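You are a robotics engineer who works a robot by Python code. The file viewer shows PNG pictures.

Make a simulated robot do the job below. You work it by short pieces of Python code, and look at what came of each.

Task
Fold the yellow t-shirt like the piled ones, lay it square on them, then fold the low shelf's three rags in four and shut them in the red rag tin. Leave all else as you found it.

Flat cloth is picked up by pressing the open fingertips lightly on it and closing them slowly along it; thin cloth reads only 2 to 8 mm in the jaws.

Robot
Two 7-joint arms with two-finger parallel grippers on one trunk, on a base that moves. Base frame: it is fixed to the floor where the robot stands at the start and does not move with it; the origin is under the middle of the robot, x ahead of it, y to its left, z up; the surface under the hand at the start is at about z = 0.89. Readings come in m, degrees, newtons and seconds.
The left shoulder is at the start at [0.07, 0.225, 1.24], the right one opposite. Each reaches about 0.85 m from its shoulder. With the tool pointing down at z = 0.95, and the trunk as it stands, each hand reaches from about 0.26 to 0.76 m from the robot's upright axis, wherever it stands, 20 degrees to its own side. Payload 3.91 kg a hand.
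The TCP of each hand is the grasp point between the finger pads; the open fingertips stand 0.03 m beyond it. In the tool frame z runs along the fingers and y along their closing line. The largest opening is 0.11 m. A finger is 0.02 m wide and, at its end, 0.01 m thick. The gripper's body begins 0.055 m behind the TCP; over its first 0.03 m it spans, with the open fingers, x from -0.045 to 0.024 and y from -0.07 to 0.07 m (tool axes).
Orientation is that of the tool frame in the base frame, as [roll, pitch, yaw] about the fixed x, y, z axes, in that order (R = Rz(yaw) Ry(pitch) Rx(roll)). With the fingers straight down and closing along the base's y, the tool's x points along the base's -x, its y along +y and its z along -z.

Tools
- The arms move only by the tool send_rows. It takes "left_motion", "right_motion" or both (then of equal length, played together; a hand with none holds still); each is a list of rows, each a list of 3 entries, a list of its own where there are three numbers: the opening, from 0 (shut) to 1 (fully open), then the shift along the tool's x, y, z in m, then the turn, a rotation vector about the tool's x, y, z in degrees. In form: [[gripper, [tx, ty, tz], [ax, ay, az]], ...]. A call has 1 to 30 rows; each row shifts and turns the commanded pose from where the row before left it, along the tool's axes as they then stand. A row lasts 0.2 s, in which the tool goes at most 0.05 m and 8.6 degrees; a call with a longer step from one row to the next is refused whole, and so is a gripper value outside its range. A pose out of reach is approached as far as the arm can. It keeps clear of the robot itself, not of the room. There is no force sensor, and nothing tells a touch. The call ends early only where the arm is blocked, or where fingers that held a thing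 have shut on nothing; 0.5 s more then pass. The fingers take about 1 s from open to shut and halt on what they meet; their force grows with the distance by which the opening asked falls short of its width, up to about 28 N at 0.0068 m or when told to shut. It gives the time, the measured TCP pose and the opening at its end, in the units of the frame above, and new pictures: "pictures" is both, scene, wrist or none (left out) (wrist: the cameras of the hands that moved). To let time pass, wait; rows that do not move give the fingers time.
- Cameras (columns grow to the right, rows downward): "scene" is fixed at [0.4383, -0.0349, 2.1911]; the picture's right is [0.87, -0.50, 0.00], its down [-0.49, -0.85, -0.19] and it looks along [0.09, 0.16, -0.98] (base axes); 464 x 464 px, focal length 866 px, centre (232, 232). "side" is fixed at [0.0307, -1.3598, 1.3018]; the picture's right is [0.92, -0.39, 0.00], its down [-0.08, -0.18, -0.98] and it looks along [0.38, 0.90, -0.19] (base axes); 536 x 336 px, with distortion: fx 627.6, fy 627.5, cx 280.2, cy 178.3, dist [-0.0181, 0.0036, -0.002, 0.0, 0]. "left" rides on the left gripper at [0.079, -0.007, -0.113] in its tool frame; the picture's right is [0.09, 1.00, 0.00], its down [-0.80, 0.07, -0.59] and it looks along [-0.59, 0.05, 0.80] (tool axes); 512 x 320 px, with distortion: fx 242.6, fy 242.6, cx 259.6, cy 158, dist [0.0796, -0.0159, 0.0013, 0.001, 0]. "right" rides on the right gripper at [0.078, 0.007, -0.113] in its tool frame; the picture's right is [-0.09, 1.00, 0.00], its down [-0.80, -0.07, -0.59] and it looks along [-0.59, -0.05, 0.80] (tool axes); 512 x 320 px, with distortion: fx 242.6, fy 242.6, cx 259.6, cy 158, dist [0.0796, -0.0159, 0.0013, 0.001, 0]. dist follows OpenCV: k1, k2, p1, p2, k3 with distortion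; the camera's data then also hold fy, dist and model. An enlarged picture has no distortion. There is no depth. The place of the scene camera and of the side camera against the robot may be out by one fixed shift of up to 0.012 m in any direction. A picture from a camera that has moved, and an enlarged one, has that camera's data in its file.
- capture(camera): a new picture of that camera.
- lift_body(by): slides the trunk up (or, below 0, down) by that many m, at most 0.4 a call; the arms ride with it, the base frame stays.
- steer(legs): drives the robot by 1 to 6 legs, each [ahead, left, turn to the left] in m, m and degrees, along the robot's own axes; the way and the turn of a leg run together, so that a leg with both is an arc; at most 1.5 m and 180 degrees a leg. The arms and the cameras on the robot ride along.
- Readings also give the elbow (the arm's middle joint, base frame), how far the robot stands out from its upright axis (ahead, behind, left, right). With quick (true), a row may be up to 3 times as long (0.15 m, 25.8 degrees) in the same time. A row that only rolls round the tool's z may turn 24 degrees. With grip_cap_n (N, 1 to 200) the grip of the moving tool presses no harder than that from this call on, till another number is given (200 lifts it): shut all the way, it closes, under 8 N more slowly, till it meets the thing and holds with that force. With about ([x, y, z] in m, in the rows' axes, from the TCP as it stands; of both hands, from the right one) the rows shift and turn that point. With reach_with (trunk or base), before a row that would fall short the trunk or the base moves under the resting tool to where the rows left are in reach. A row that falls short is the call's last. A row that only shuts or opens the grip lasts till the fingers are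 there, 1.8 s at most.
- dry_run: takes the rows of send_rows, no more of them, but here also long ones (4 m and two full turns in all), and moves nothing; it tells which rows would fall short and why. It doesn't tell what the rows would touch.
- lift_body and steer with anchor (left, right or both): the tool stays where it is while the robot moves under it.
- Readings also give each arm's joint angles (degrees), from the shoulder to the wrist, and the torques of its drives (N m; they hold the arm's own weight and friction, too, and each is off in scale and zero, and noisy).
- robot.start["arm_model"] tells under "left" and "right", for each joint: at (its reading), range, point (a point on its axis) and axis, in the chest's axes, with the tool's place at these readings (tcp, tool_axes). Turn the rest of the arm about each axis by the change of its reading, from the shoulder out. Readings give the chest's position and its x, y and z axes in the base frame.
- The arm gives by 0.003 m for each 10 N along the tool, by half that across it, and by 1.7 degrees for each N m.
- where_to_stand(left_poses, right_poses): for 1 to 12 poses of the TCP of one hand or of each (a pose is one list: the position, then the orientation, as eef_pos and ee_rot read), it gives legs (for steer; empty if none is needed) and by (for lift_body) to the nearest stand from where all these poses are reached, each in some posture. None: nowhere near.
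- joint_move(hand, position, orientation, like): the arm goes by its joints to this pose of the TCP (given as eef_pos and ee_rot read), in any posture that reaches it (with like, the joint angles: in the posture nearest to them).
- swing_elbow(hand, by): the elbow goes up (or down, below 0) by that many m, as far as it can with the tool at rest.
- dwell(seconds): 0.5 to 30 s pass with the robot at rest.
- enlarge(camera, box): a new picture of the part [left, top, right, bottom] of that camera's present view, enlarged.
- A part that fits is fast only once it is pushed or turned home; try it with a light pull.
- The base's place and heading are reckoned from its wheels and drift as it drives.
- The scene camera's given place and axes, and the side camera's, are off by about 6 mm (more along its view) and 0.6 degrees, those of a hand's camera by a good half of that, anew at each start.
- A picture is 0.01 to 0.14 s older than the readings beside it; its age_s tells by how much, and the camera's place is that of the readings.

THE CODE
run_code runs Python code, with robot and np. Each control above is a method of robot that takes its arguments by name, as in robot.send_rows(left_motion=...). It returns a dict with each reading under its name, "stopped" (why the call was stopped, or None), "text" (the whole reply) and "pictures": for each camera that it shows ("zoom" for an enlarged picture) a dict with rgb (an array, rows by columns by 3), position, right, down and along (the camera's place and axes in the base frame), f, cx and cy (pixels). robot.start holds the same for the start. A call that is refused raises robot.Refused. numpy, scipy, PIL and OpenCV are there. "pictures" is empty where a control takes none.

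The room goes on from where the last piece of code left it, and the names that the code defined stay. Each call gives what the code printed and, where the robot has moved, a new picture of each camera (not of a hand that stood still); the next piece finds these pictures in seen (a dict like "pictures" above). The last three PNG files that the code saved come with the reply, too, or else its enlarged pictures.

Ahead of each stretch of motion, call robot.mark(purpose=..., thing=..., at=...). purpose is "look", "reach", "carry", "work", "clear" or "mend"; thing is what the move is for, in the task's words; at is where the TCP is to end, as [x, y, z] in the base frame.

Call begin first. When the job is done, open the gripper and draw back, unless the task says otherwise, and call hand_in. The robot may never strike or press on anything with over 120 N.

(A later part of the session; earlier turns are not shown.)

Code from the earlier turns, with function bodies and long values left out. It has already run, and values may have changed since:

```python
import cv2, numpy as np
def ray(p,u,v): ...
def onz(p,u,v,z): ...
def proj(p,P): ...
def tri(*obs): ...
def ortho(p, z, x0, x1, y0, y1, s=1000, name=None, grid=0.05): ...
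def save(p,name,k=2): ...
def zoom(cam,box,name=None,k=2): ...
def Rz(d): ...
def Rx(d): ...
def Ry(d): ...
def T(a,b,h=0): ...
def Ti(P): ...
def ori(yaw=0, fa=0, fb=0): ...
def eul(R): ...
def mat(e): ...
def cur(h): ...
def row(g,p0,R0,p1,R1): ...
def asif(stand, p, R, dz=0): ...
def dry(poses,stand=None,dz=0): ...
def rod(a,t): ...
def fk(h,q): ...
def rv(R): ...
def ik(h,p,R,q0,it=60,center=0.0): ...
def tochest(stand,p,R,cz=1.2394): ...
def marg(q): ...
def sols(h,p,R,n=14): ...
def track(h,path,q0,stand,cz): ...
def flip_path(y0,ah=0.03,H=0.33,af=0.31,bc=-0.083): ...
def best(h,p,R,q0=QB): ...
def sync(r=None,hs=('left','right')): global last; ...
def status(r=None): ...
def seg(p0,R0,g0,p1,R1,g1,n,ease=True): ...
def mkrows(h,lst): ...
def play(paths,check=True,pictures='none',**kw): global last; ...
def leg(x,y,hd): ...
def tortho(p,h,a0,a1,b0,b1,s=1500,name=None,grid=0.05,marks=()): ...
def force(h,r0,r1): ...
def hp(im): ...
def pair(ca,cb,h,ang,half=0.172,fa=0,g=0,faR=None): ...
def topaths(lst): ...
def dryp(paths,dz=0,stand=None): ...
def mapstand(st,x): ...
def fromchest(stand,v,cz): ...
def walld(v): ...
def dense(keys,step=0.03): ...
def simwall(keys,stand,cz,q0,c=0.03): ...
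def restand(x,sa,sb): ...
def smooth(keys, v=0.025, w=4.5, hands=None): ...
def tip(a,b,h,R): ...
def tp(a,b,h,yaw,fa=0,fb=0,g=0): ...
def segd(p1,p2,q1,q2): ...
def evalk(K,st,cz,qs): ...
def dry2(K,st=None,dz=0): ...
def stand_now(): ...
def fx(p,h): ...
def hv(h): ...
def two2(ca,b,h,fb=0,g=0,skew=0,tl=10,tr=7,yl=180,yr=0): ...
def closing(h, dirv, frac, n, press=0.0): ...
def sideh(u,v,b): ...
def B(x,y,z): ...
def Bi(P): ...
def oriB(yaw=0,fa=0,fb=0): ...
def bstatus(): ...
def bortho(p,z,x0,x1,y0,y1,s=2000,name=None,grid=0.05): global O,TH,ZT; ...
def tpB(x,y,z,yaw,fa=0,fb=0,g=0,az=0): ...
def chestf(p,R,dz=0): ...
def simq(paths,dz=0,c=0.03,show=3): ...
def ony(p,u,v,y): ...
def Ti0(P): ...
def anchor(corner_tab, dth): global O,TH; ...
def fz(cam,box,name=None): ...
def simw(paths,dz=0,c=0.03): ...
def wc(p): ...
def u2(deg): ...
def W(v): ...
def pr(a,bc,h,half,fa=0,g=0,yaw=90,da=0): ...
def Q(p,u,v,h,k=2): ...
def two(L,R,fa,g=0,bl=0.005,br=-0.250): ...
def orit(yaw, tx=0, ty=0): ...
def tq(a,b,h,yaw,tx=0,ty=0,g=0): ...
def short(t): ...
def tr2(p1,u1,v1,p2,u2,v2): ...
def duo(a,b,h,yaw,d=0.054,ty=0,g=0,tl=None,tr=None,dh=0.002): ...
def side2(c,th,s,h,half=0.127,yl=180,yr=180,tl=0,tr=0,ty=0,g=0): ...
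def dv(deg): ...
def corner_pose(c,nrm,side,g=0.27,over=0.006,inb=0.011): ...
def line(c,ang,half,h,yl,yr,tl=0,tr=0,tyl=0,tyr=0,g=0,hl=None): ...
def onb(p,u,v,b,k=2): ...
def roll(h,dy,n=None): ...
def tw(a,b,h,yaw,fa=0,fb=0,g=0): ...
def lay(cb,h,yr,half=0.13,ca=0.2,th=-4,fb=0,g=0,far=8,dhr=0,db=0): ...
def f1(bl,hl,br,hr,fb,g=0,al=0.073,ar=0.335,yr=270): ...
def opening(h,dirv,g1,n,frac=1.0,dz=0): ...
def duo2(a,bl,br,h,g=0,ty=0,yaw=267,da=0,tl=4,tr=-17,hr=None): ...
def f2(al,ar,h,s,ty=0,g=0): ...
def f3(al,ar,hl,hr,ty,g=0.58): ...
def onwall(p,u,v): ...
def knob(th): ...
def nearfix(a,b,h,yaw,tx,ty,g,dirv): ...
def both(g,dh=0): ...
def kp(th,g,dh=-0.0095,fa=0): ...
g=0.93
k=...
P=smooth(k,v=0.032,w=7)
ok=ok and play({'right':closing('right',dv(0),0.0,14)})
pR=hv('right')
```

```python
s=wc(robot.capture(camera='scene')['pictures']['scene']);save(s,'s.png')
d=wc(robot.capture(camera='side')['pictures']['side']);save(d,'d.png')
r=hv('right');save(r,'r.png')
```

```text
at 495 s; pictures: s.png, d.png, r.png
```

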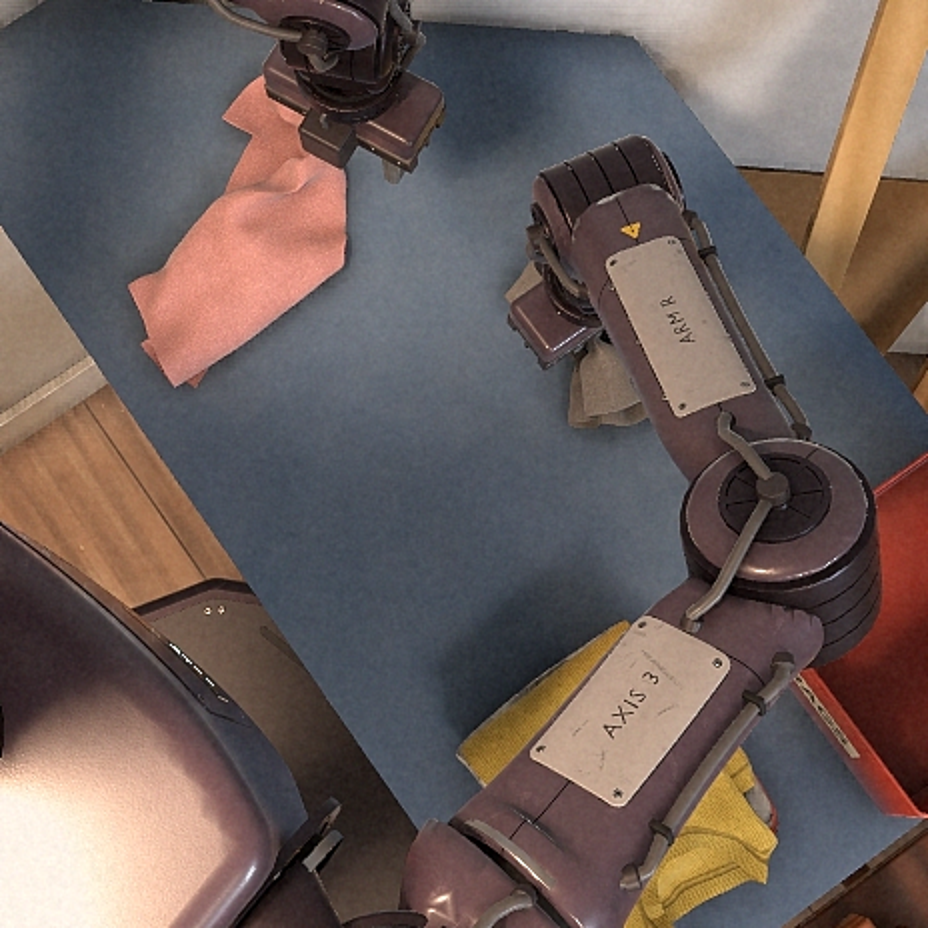

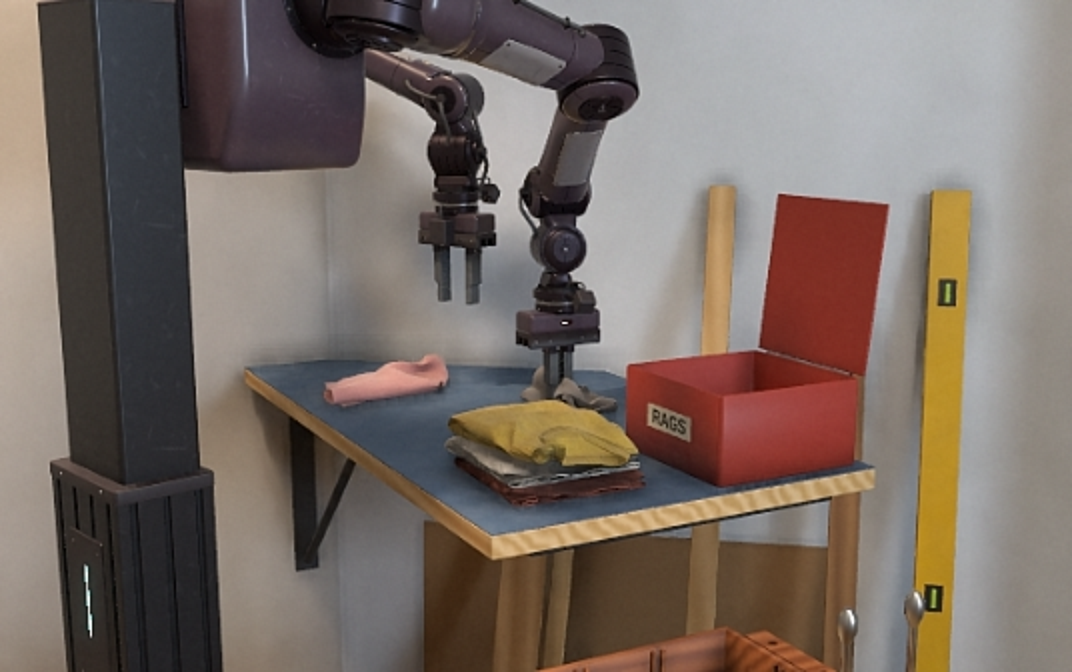

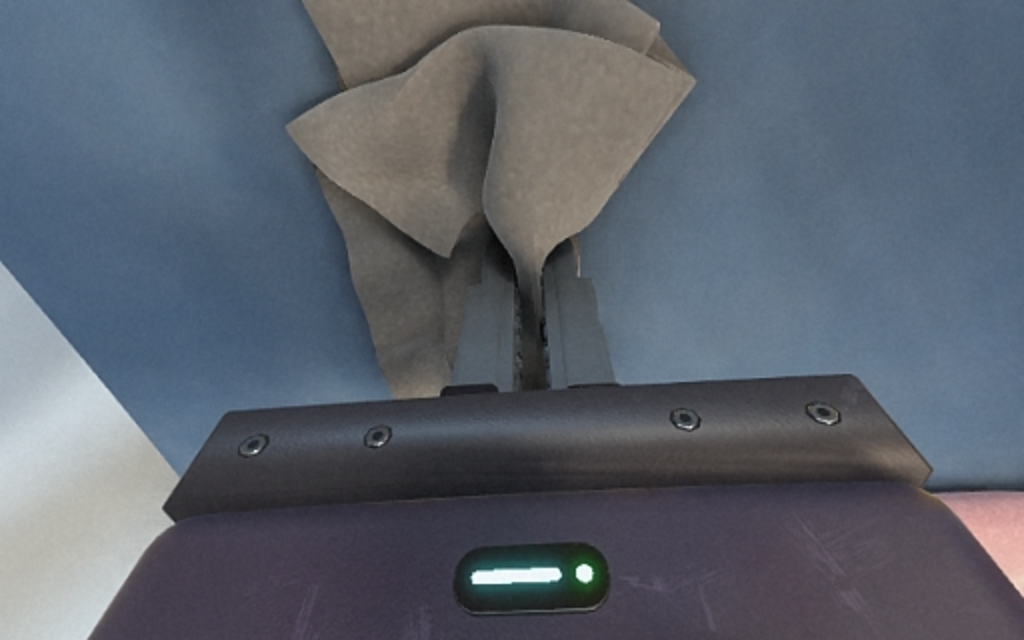

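```python
robot.mark(purpose='carry',thing='grey rag',at=T(0.388,-0.431,0.035).round(3).tolist())
P=smooth([{'right':tp(0.322,-0.106,0.045,90)}],v=0.015)
print(play(P));status()
z=fz('side',[235,160,325,220],'z.png')
r=hv('right');save(r,'r.png')
l=hv('left');save(l,'l.png')
```

```text
True
t 496.5 stopped None base [0.2146, 0.0771, 19.2] chest z 1.4159
  left tab [0.251 0.072 0.159] rot [180.0, -0.2, 28.0] gap 0.0437 lag [ 0.6  1.8 -0.6] q [  96   32 -118   96  -65    2  -17] elb [0.409, 0.531, 1.435]
  right tab [ 0.322 -0.105  0.075] rot [-180.0, -0.1, -86.7] gap 0.0062 lag [-0.4  1.  -0.4] q [  82    9 -115   70  -62    1   79] elb [0.638, -0.048, 1.365]
at 496 s; pictures: scene, right, side, z.png, r.png, l.png
```

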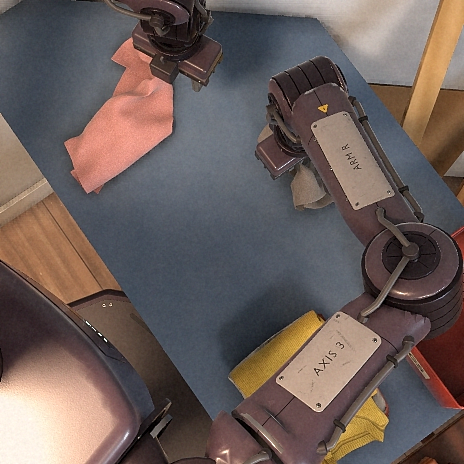

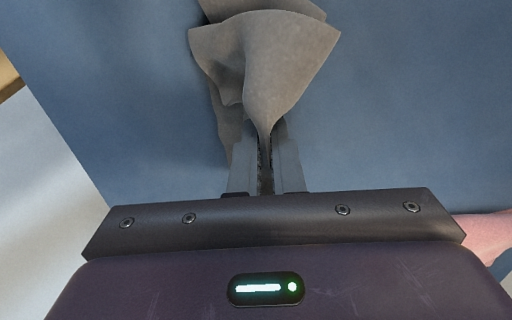

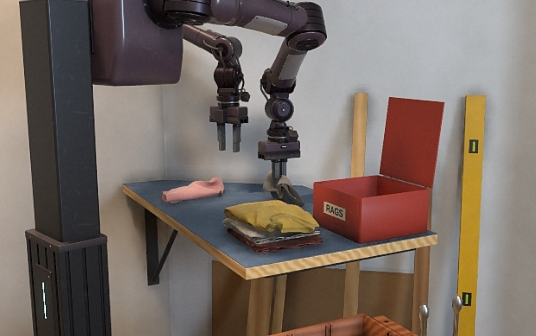

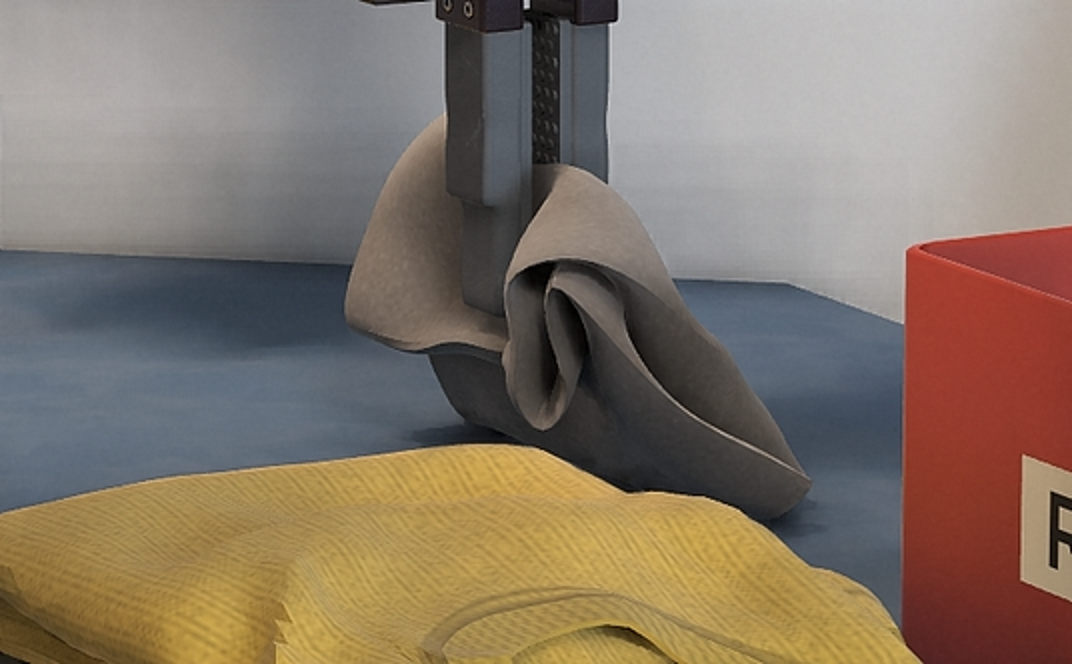

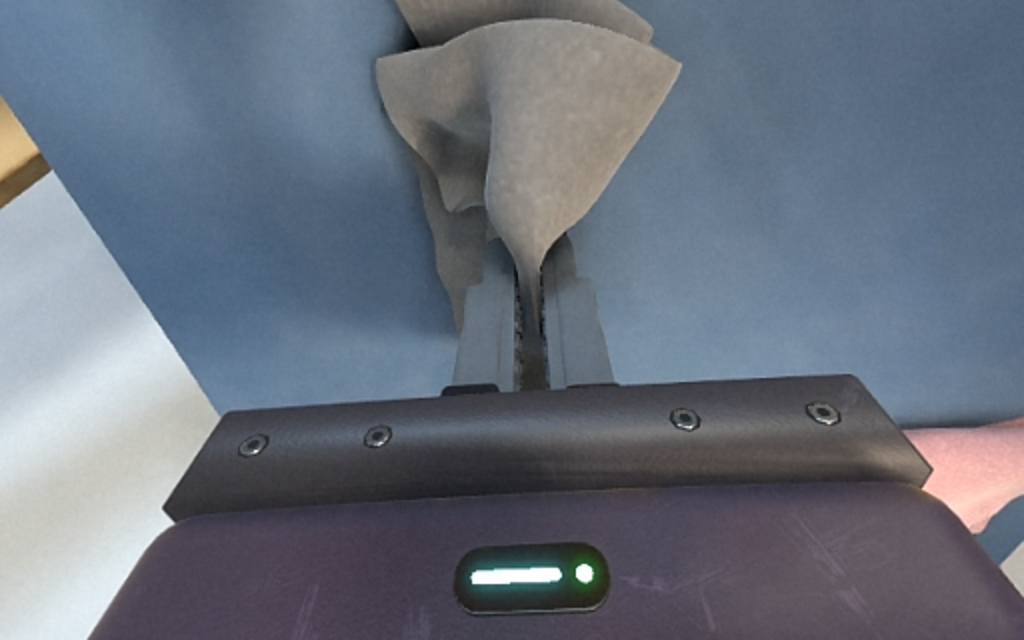

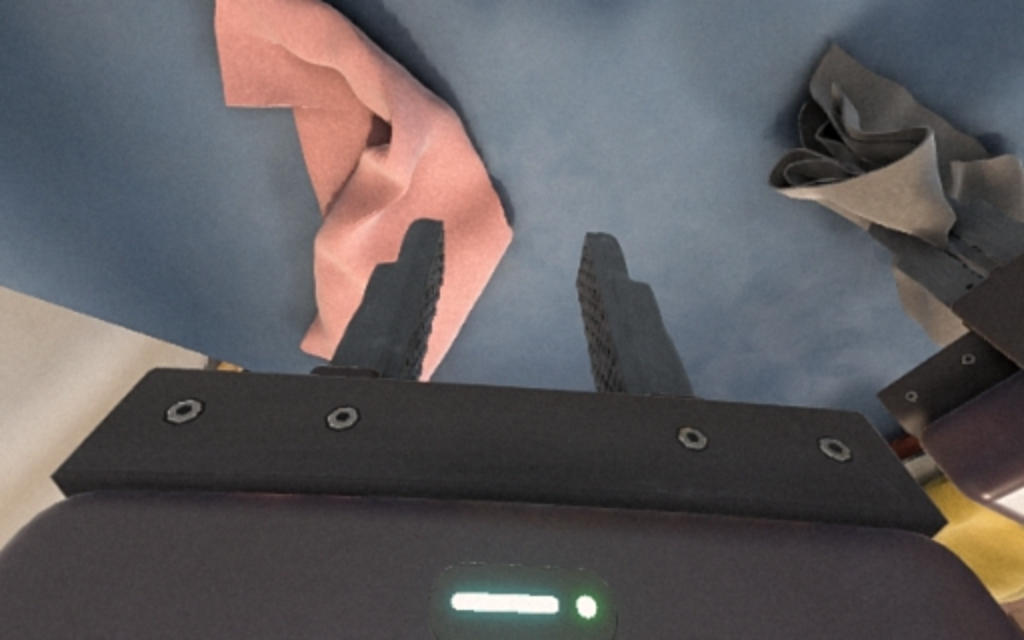

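```python
K=[{'right':tp(0.33,-0.125,0.13,90)},{'right':tp(0.355,-0.22,0.215,90)},{'right':tp(0.385,-0.34,0.225,90)},{'right':tp(0.397,-0.431,0.20,90)}]
print(short(dry2(K+[{'right':tp(0.40,-0.431,0.08,90)},{'right':tp(0.376,-0.431,0.006,90)}])))
P=smooth(K,v=0.028)
print(play(P));status()
z=fz('side',[300,80,450,230],'z.png')
r=hv('right');save(r,'r.png')
```

```text
every row is in reach
True
t 501.1 stopped None base [0.2146, 0.0771, 19.2] chest z 1.4166
  left tab [0.251 0.07  0.16 ] rot [-179.9, -0.2, 28.0] gap 0.0437 lag [ 1.   0.1 -0.4] q [  96   32 -118   96  -65    2  -18] elb [0.409, 0.531, 1.436]
  right tab [ 0.396 -0.43   0.23 ] rot [-180.0, 0.0, -86.7] gap 0.0062 lag [-0.7  0.7  0.1] q [ 111   60 -124   94  -73    9   48] elb [0.58, -0.303, 1.465]
at 502 s; pictures: scene, right, side, z.png, r.png
```

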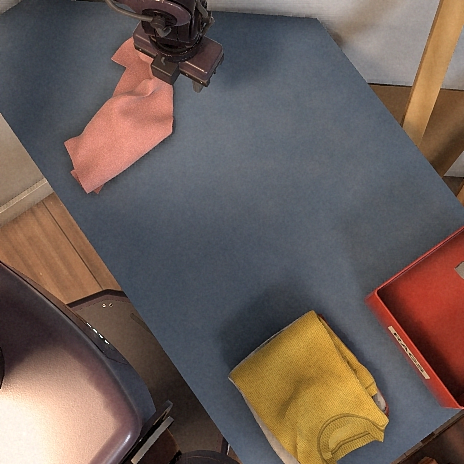

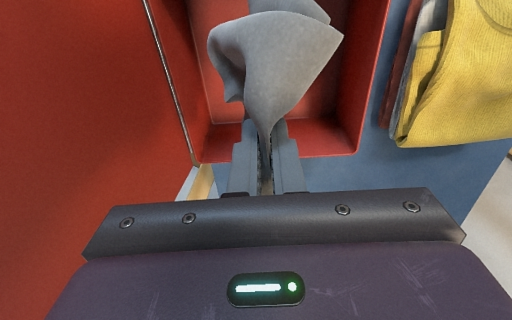

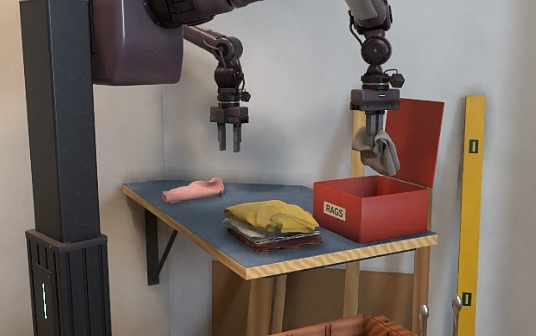

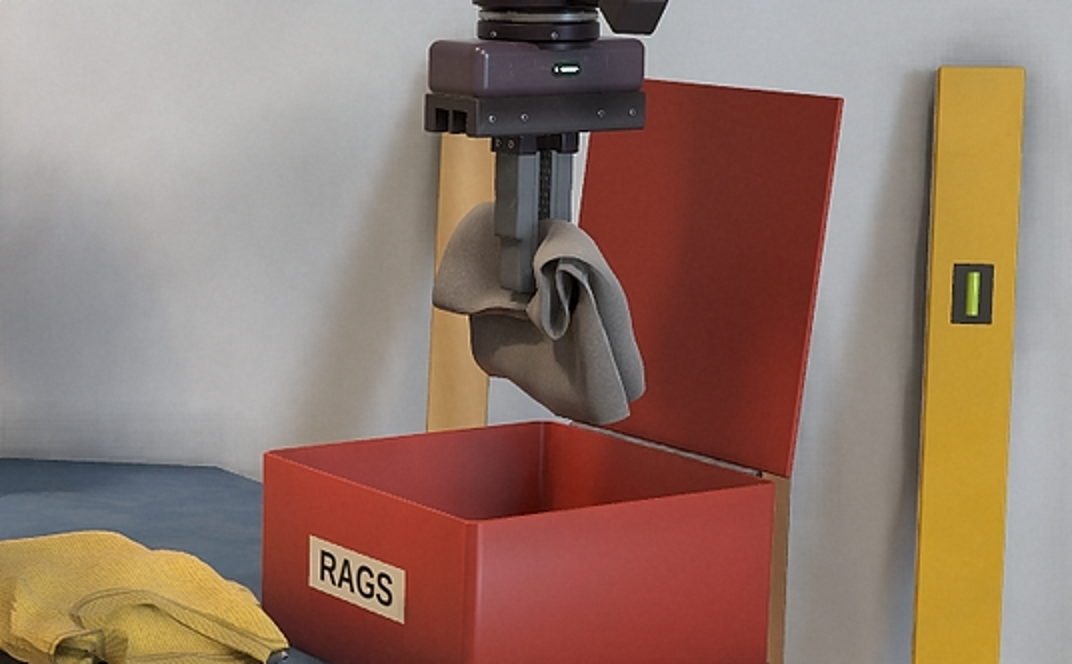

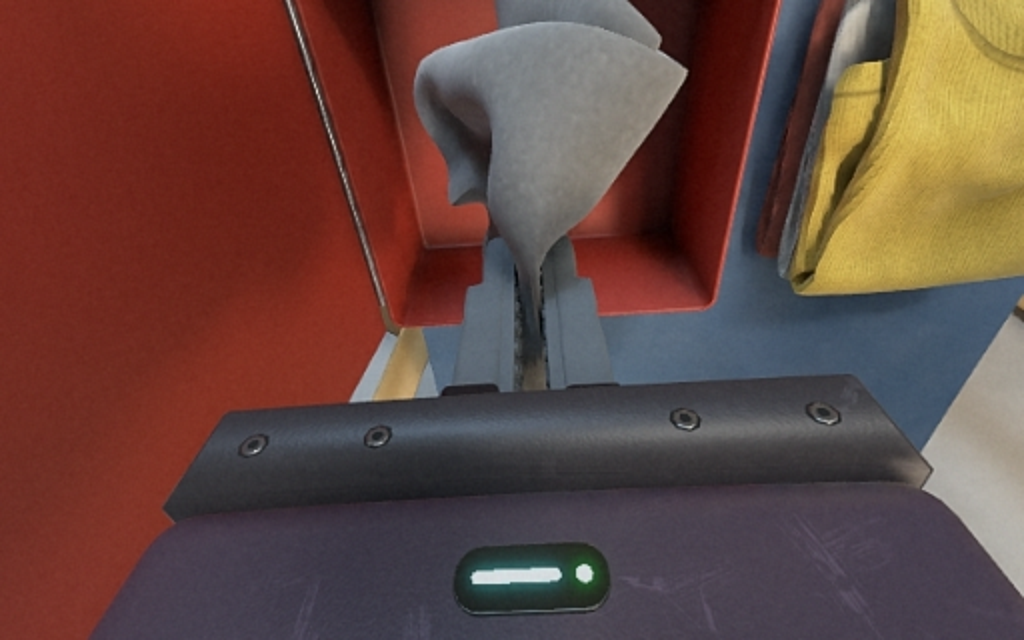

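```python
print(Q(r,714,306,0.107),Q(r,393,326,0.107),Q(r,668,229,0.002),Q(r,423,246,0.002),Q(r,778,10,0.107),Q(r,297,10,0.107),Q(r,378,60,0.002))
K=[{'right':tp(0.43,-0.431,0.125,90,16)},{'right':tp(0.45,-0.431,0.072,90,24)},{'right':tp(0.428,-0.431,0.045,90,17)},{'right':tp(0.40,-0.431,0.022,90,8)},{'right':tp(0.377,-0.431,0.008,90,0)}]
print(short(dry2(K)))
P=smooth(K,v=0.016,w=3.5)
for p,R,g in P['right']:
    pts=[Ti(p+R@np.array([x,y,z])) for x in (-.045,.03) for y in (-.072,.072) for z in (-.055,-.085,-.115)]
    pts=np.array(pts)
    low=pts[pts[:,2]<0.12]
    print(Ti(p+R[:,2]*.03).round(3),'amax %.3f'%pts[:,0].max(),'lidgap %.3f'%min(0.488+max(0,x[2]-0.11)*0.149-x[0] for x in pts), 'near', low[:,0].min().round(3) if len(low) else None)
```

```text
[ 0.295 -0.338  0.107] [ 0.485 -0.34   0.107] [ 0.296 -0.336  0.002] [ 0.484 -0.338  0.002] [ 0.293 -0.482  0.107] [ 0.483 -0.498  0.107] [ 0.484 -0.465  0.002]
every row is in reach
[ 0.4   -0.431  0.194] amax 0.470 lidgap 0.044 near None
[ 0.405 -0.431  0.182] amax 0.471 lidgap 0.041 near None
[ 0.412 -0.431  0.167] amax 0.473 lidgap 0.037 near None
[ 0.418 -0.431  0.152] amax 0.474 lidgap 0.034 near None
[ 0.425 -0.431  0.137] amax 0.475 lidgap 0.032 near None
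[ 0.431 -0.431  0.122] amax 0.476 lidgap 0.029 near None
[ 0.438 -0.431  0.107] amax 0.479 lidgap 0.024 near None
[ 0.445 -0.431  0.091] amax 0.482 lidgap 0.019 near None
[ 0.449 -0.431  0.077] amax 0.482 lidgap 0.017 near None
[ 0.446 -0.431  0.062] amax 0.481 lidgap 0.016 near 0.347
[ 0.432 -0.431  0.049] amax 0.474 lidgap 0.020 near 0.337
[ 0.421 -0.431  0.038] amax 0.469 lidgap 0.023 near 0.33
[ 0.41  -0.431  0.029] amax 0.464 lidgap 0.027 near 0.323
[ 0.399 -0.431  0.021] amax 0.459 lidgap 0.030 near 0.316
[ 0.389 -0.431  0.015] amax 0.454 lidgap 0.034 near 0.311
[ 0.381 -0.431  0.01 ] amax 0.451 lidgap 0.037 near 0.307
[ 0.377 -0.431  0.008] amax 0.449 lidgap 0.039 near 0.305
at 502 s; pictures: scene, side
```

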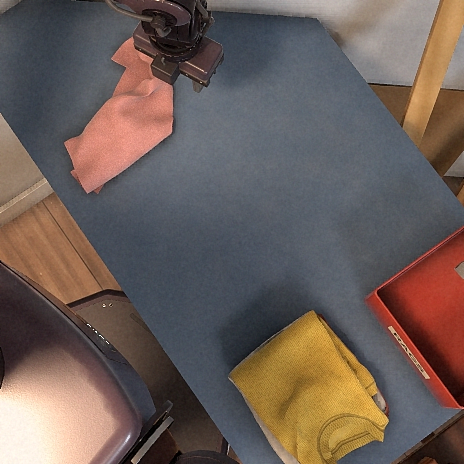

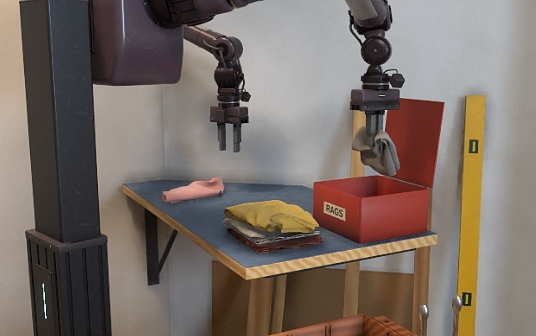

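```python
K=[{'right':tp(0.43,-0.432,0.125,90,16)},{'right':tp(0.448,-0.432,0.072,90,24)},{'right':tp(0.427,-0.432,0.045,90,17)},{'right':tp(0.40,-0.432,0.022,90,8)},{'right':tp(0.379,-0.432,0.007,90,0)}]
P=smooth(K,v=0.016,w=3.5)
print(play(P));status()
r=hv('right');save(r,'r.png')
z=fz('side',[300,80,450,230],'z.png')
```

```text
True
t 505.4 stopped None base [0.2147, 0.0771, 19.2] chest z 1.4159
  left tab [0.251 0.071 0.159] rot [180.0, -0.1, 28.0] gap 0.0437 lag [ 1.1  1.  -0.8] q [  96   32 -118   96  -65    2  -18] elb [0.409, 0.531, 1.435]
  right tab [ 0.382 -0.428  0.042] rot [-179.2, 0.3, -86.9] gap 0.0086 lag [3.1 3.9 5.3] q [  81   53 -121   80  -51    0   45] elb [0.604, -0.271, 1.377]
at 505 s; pictures: scene, right, side, r.png, z.png
```

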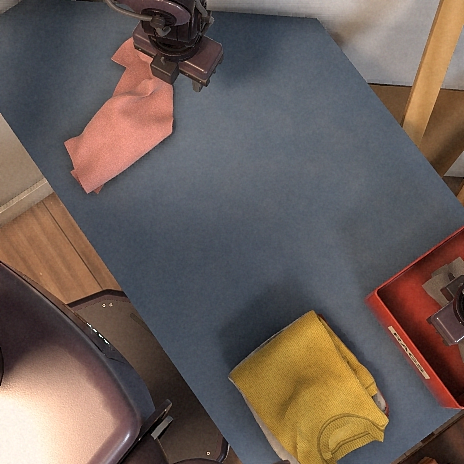

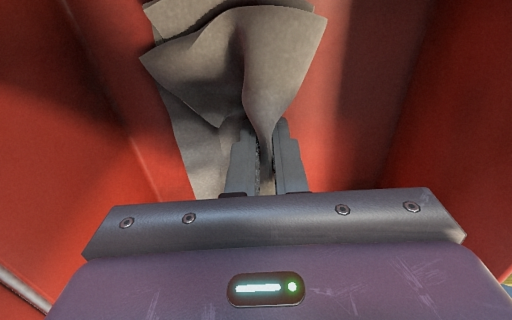

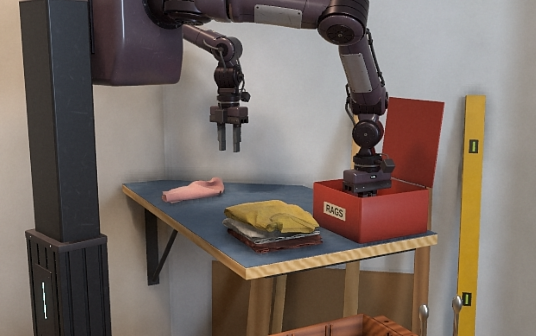

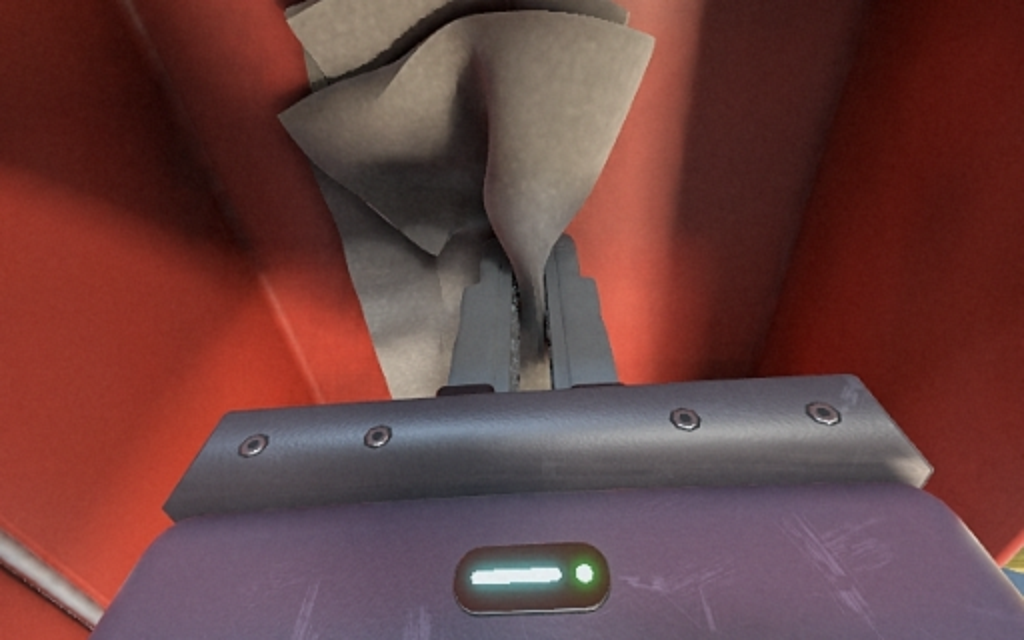

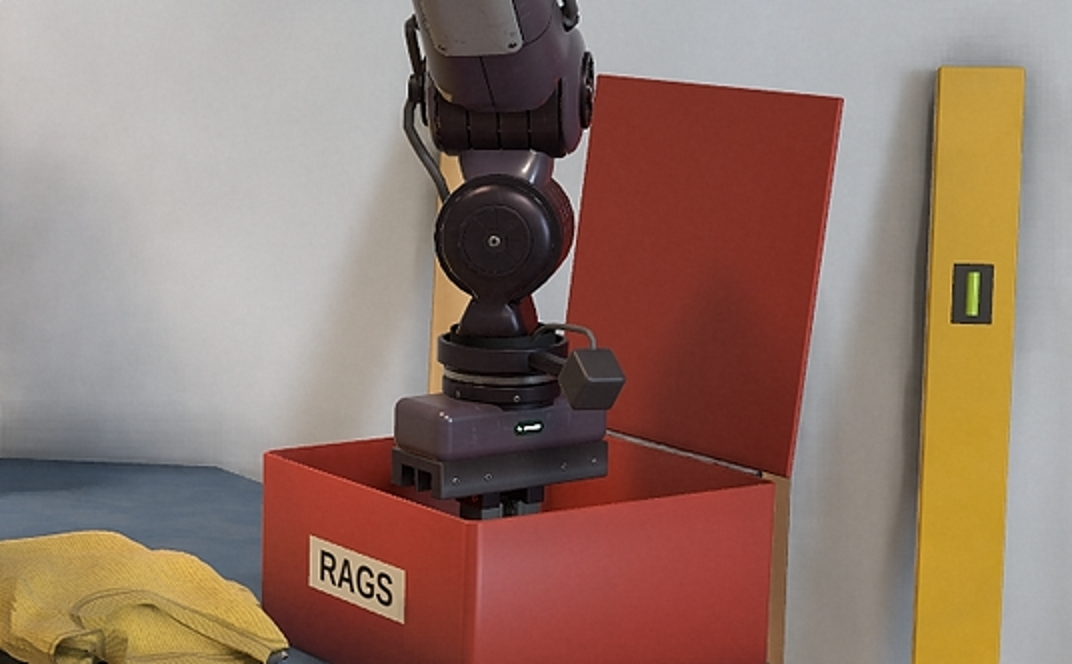

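```python
robot.mark(purpose='clear',thing='grey rag',at=T(0.381,-0.432,0.04).round(3).tolist())
L=[tp(0.381,-0.431,0.0095,90,0,0,0)]+[tp(0.381,-0.431,0.0098,90,0,0,g) for g in np.linspace(0.1,0.93,11)]
print(play({'right':L}));status()
r=hv('right');save(r,'r.png')
```

```text
True
t 508.3 stopped None base [0.2146, 0.0771, 19.2] chest z 1.4157
  left tab [0.251 0.07  0.16 ] rot [-179.9, -0.2, 28.0] gap 0.0437 lag [ 1.   0.2 -0.4] q [  96   32 -118   96  -65    2  -18] elb [0.409, 0.531, 1.435]
  right tab [ 0.381 -0.43   0.04 ] rot [179.9, 0.1, -87.0] gap 0.1018 lag [-0.3  1.2  0.1] q [  81   52 -121   80  -51    1   45] elb [0.605, -0.269, 1.375]
at 508 s; pictures: scene, right, side, r.png
```

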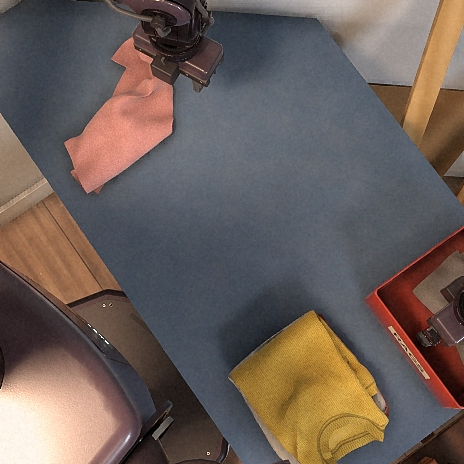

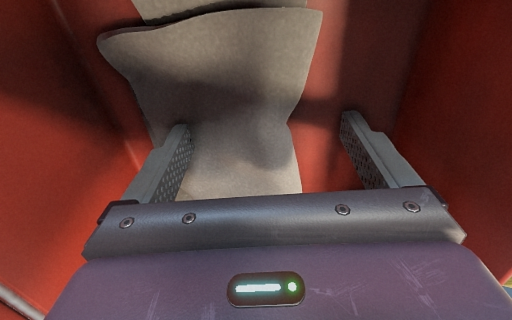

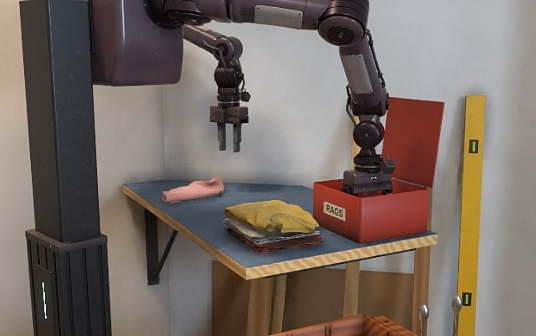

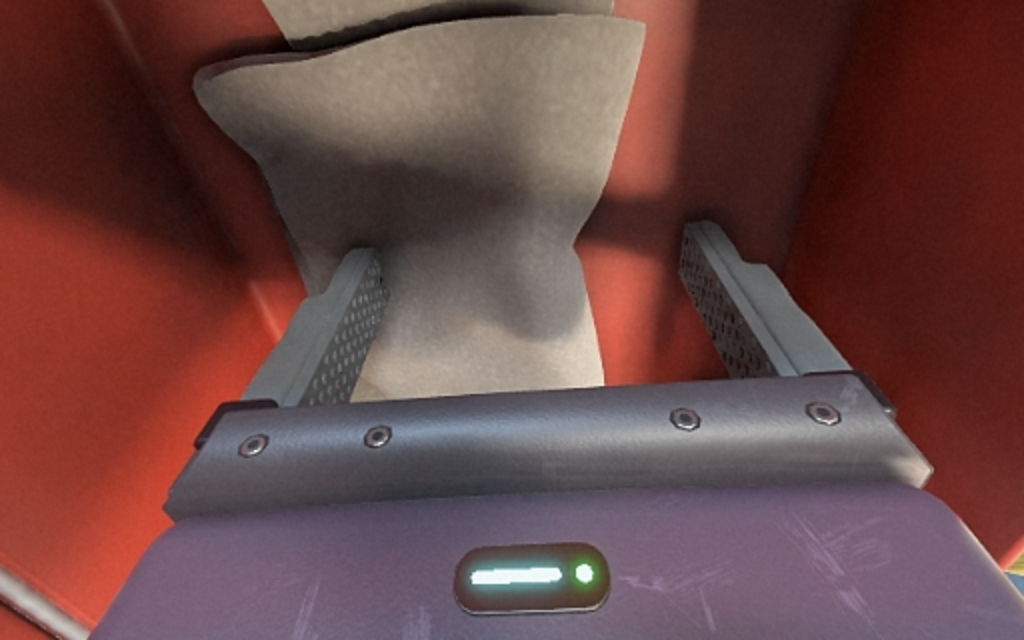

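```python
r0=r
z=fz('right',[80,0,380,200],'z.png')
s=fz('scene',[364,220,464,340],'s.png')
for uv in [(645,22),(575,245),(603,385),(195,85),(300,270),(612,10),(262,0)]: print(uv,Q(r0,*uv,0.012))
```

```text
(645, 22) [ 0.348 -0.494  0.012]
(575, 245) [ 0.366 -0.436  0.012]
(603, 385) [ 0.356 -0.373  0.012]
(195, 85) [ 0.461 -0.49   0.012]
(300, 270) [ 0.455 -0.435  0.012]
(612, 10) [ 0.356 -0.497  0.012]
(262, 0) [ 0.437 -0.506  0.012]
at 508 s; pictures: z.png, s.png
```

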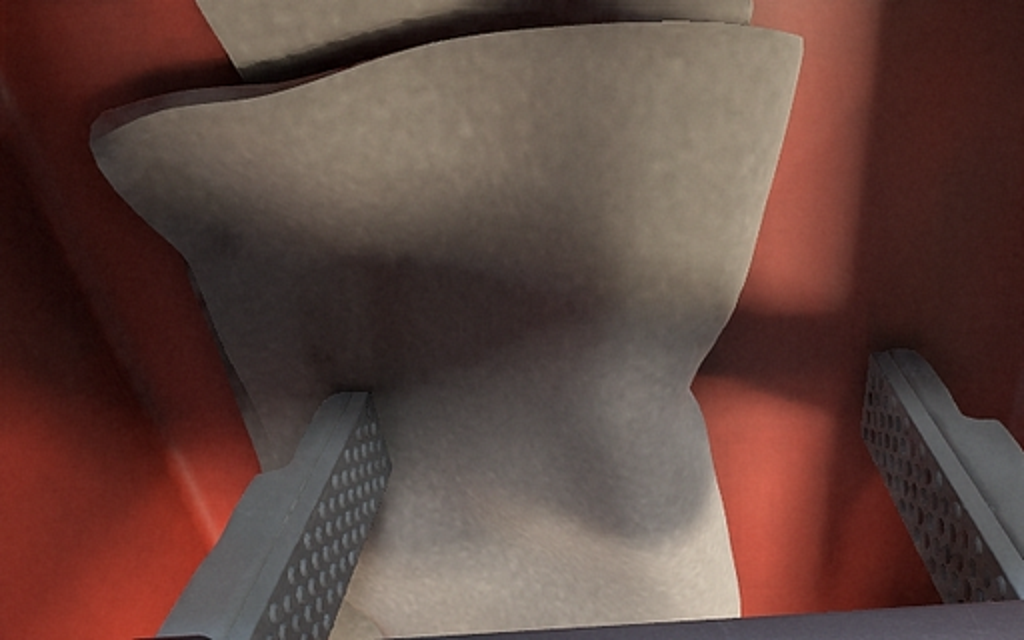

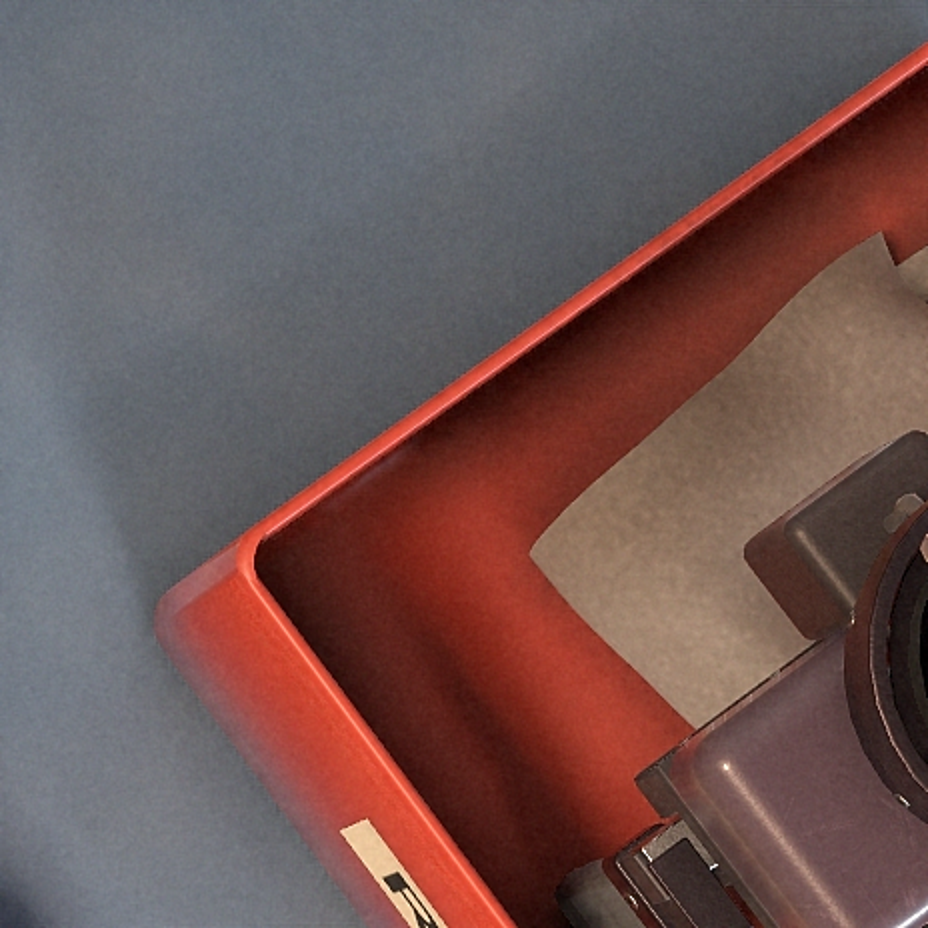

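```python
robot.mark(purpose='mend',thing='grey rag',at=T(0.381,-0.432,0.04).round(3).tolist())
P=smooth([{'right':tp(0.383,-0.432,0.045,90,0,0,0.93)},{'right':tp(0.402,-0.436,0.07,90,0,0,0.55)}],v=0.018)
print(play(P));status()
r=hv('right');save(r,'r.png')
s=fz('scene',[364,220,464,340],'s.png')
```

```text
True
t 509.9 stopped None base [0.2146, 0.0771, 19.2] chest z 1.4167
  left tab [0.251 0.07  0.16 ] rot [-179.9, -0.2, 28.0] gap 0.0437 lag [ 1.1  0.1 -0.5] q [  96   32 -118   96  -65    2  -18] elb [0.409, 0.531, 1.436]
  right tab [ 0.401 -0.434  0.1  ] rot [-179.9, 0.0, -87.0] gap 0.0601 lag [-1.4  1.5  0.4] q [  89   55 -121   82  -59    3   44] elb [0.601, -0.28, 1.404]
at 510 s; pictures: scene, right, side, r.png, s.png
```

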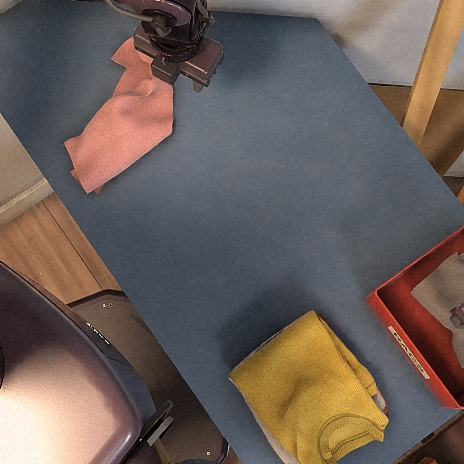

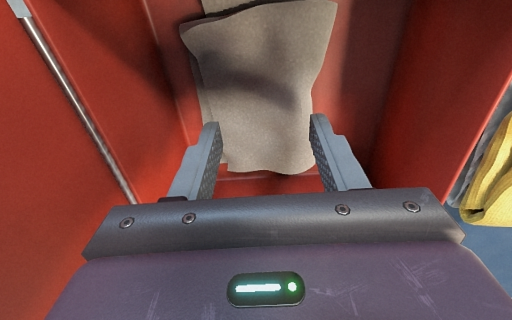

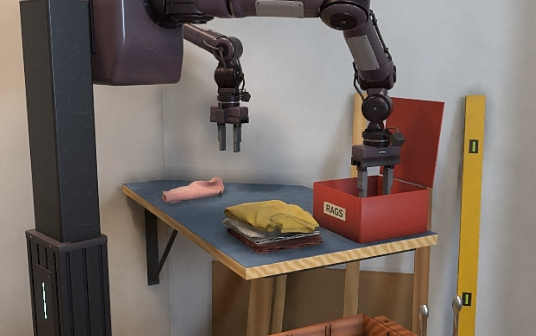

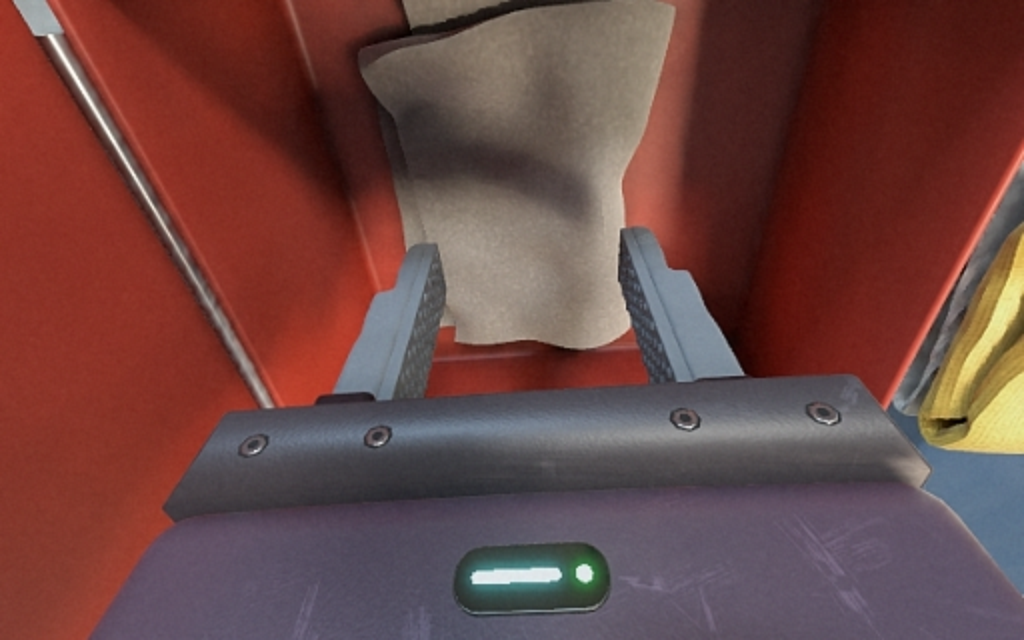

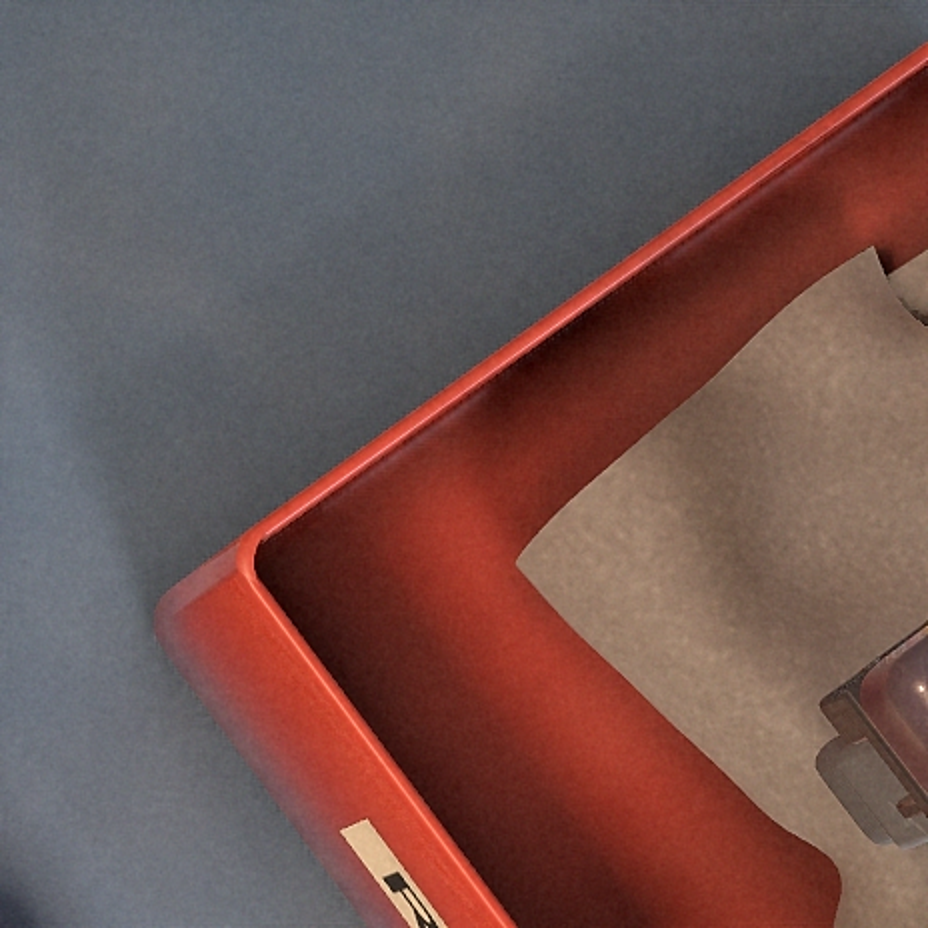

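```python
print('near right corner',tr2(r0,645,22,r,675,8))
print('far right',tr2(r0,195,85,r,360,62))
print('notch',tr2(r0,575,245,r,624,180))
print('near-left', tr2(s,517,562,r,630,328))
print('far-left', tr2(s,873,247,r,456,342))
z=fz('right',[160,0,360,190],'z.png')
```

```text
near right corner (array([ 0.355, -0.498,  0.047]), [0.0001, 0.0001])
far right (array([ 0.454, -0.491,  0.025]), [0.0008, 0.0008])
notch (array([ 0.366, -0.447,  0.034]), [0.0018, 0.0018])
near-left (array([ 0.352, -0.362,  0.015]), [0.0032, 0.0032])
far-left (array([ 0.446, -0.355,  0.01 ]), [0.0004, 0.0004])
at 510 s; pictures: z.png
```

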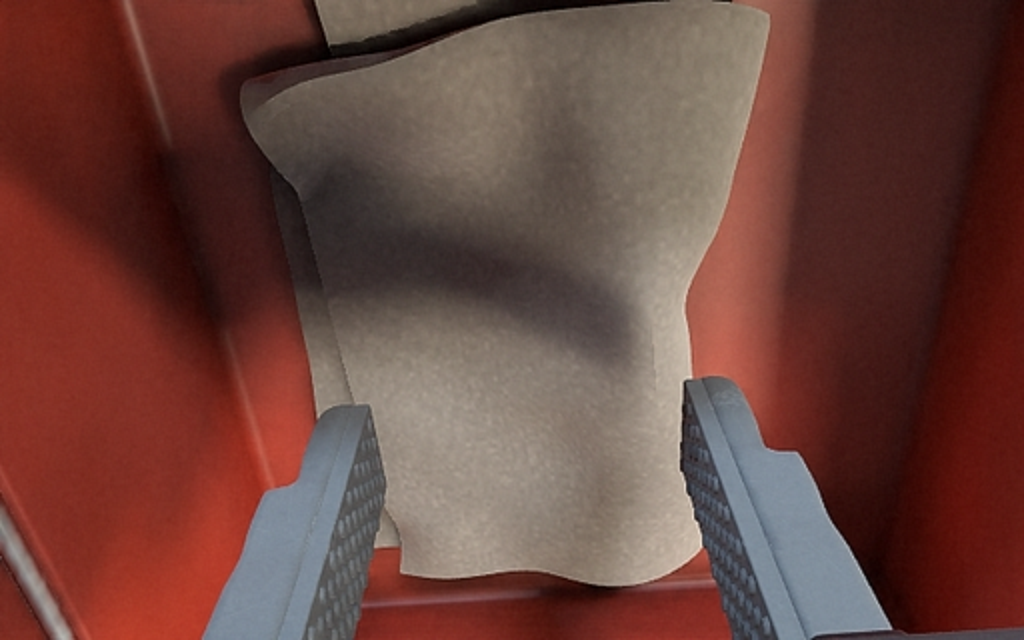

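```python
def hmap(p1,p2,a0,a1,b0,b1,hs,s=2000,win=25):
    best=None
    S=[]
    for h in hs:
        ims=[]
        for p in (p1,p2):
            im=tortho(p,h,a0,a1,b0,b1,s=s,grid=0).astype(np.float32).mean(2)
            im=cv2.GaussianBlur(im,(0,0),1.2)-cv2.GaussianBlur(im,(0,0),5)
            ims.append(im)
        f=lambda x:cv2.GaussianBlur(x,(0,0),win/3)
        S.append(f(ims[0]*ims[1])/np.sqrt(f(ims[0]**2)*f(ims[1]**2)+1e-6))
    S=np.array(S);return hs[S.argmax(0)],S.max(0)
hs=np.arange(0.004,0.06,0.001)
H,C=hmap(r0,r,0.34,0.47,-0.51,-0.35,hs,win=36)
for a in np.arange(0.46,0.349,-0.01):
    i=int((0.47-a)*2000)
    print('%.2f'%a,' '.join(('%3d'%(H[i,int((-0.35-b)*2000)]*1000) if C[i,int((-0.35-b)*2000)]>0.45 else '  .') for b in np.arange(-0.36,-0.505,-0.01)))
```

```text
0.46   .   .   .   .   .   .   .   7   .   .   .  22  23  24  23
0.45   .   .   .   .   .   .   .   .  54  55  26  24  23  25  25
0.44   .   .   .   .   .   .   .   .   .  55  26  24  24   4   4
0.43   .   .   .   .   .   .   .   .   .   .   .   .   7  10   6
0.42   .   .   .   .   .   .   .   .   .   .   .   .  14  24  23
0.41   .   .   .   .   .   .   .   .   5   .   .   .   6  20  23
0.40   .   .   .   .   .   .   .   .   .   .   .   .   .  11  11
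0.39   .   .   .   .   .   .   .   .   .  59   .   .   .  38   .
0.38   .   .   .   .   .   .   .   .   .   .   .   .   .  55  59
0.37   .   .   .   .   .   5   .   .  39   .   .   .  56  59  56
0.36   .   .   .   .   .   5   .   .  39   .   .   .  55  59   .
0.35   .   .   .   .   .   .   .  30  40  56   .  46  53  57   .
at 510 s; pictures: none, as the robot has not moved
```

```python
def tincheck(L):
    # least clearance between the gripper's body and the tin's walls, rim and lid
    worst=1
    for p,R,g in L:
        xs=np.linspace(-.045,.028,4);ys=np.linspace(-.072,.072,30)
        pts=np.array([Ti(p+R@np.array([x,y,z])) for x in xs for y in ys for z in (-.055,-.07,-.085,-.11)])
        din=np.minimum.reduce([pts[:,0]-0.295,0.484-pts[:,0],pts[:,1]+0.527,-0.338-pts[:,1]])
        dz=pts[:,2]-0.107
        d=np.where(dz>0,np.hypot(np.maximum(din,0),dz),din)
        lid=(0.486+np.maximum(0,pts[:,2]-0.11)*0.149-pts[:,0])
        worst=min(worst,d.min(),lid.min())
    return round(worst,4)
b=-0.435
P1=smooth([{'right':tp(0.386,b,0.045,90,0,0,0.62)},{'right':tp(0.385,b,0.013,90,0,0,0.62)}],v=0.016)
print(tincheck(P1['right']))
print(play(P1));status()
r=hv('right');save(r,'r1.png')
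L=closing('right',dv(180),0.3,6)
print(tincheck(L),play({'right':L}));status()
r=hv('right');save(r,'r2.png')
```

```text
0.018
True
t 511.4 stopped None base [0.2146, 0.0771, 19.2] chest z 1.4163
  left tab [0.251 0.07  0.16 ] rot [-179.9, -0.2, 28.0] gap 0.0437 lag [ 1.1  0.2 -0.5] q [  96   32 -118   96  -65    2  -18] elb [0.409, 0.531, 1.435]
  right tab [ 0.384 -0.434  0.043] rot [179.9, 0.1, -87.0] gap 0.0683 lag [-0.9  0.7  0. ] q [  82   52 -123   79  -51    2   45] elb [0.606, -0.269, 1.379]
0.0086 True
t 517.9 stopped None base [0.2146, 0.0771, 19.2] chest z 1.4163
  left tab [0.251 0.07  0.16 ] rot [-179.9, -0.2, 28.0] gap 0.0437 lag [ 1.   0.4 -0.5] q [  96   32 -118   96  -65    2  -18] elb [0.409, 0.531, 1.435]
  right tab [ 0.376 -0.433  0.045] rot [-179.5, 0.3, -87.1] gap 0.0066 lag [0.6 1.7 2.1] q [  82   54 -123   82  -50    0   45] elb [0.601, -0.277, 1.381]
at 518 s; pictures: scene, right, side, r1.png, r2.png
```

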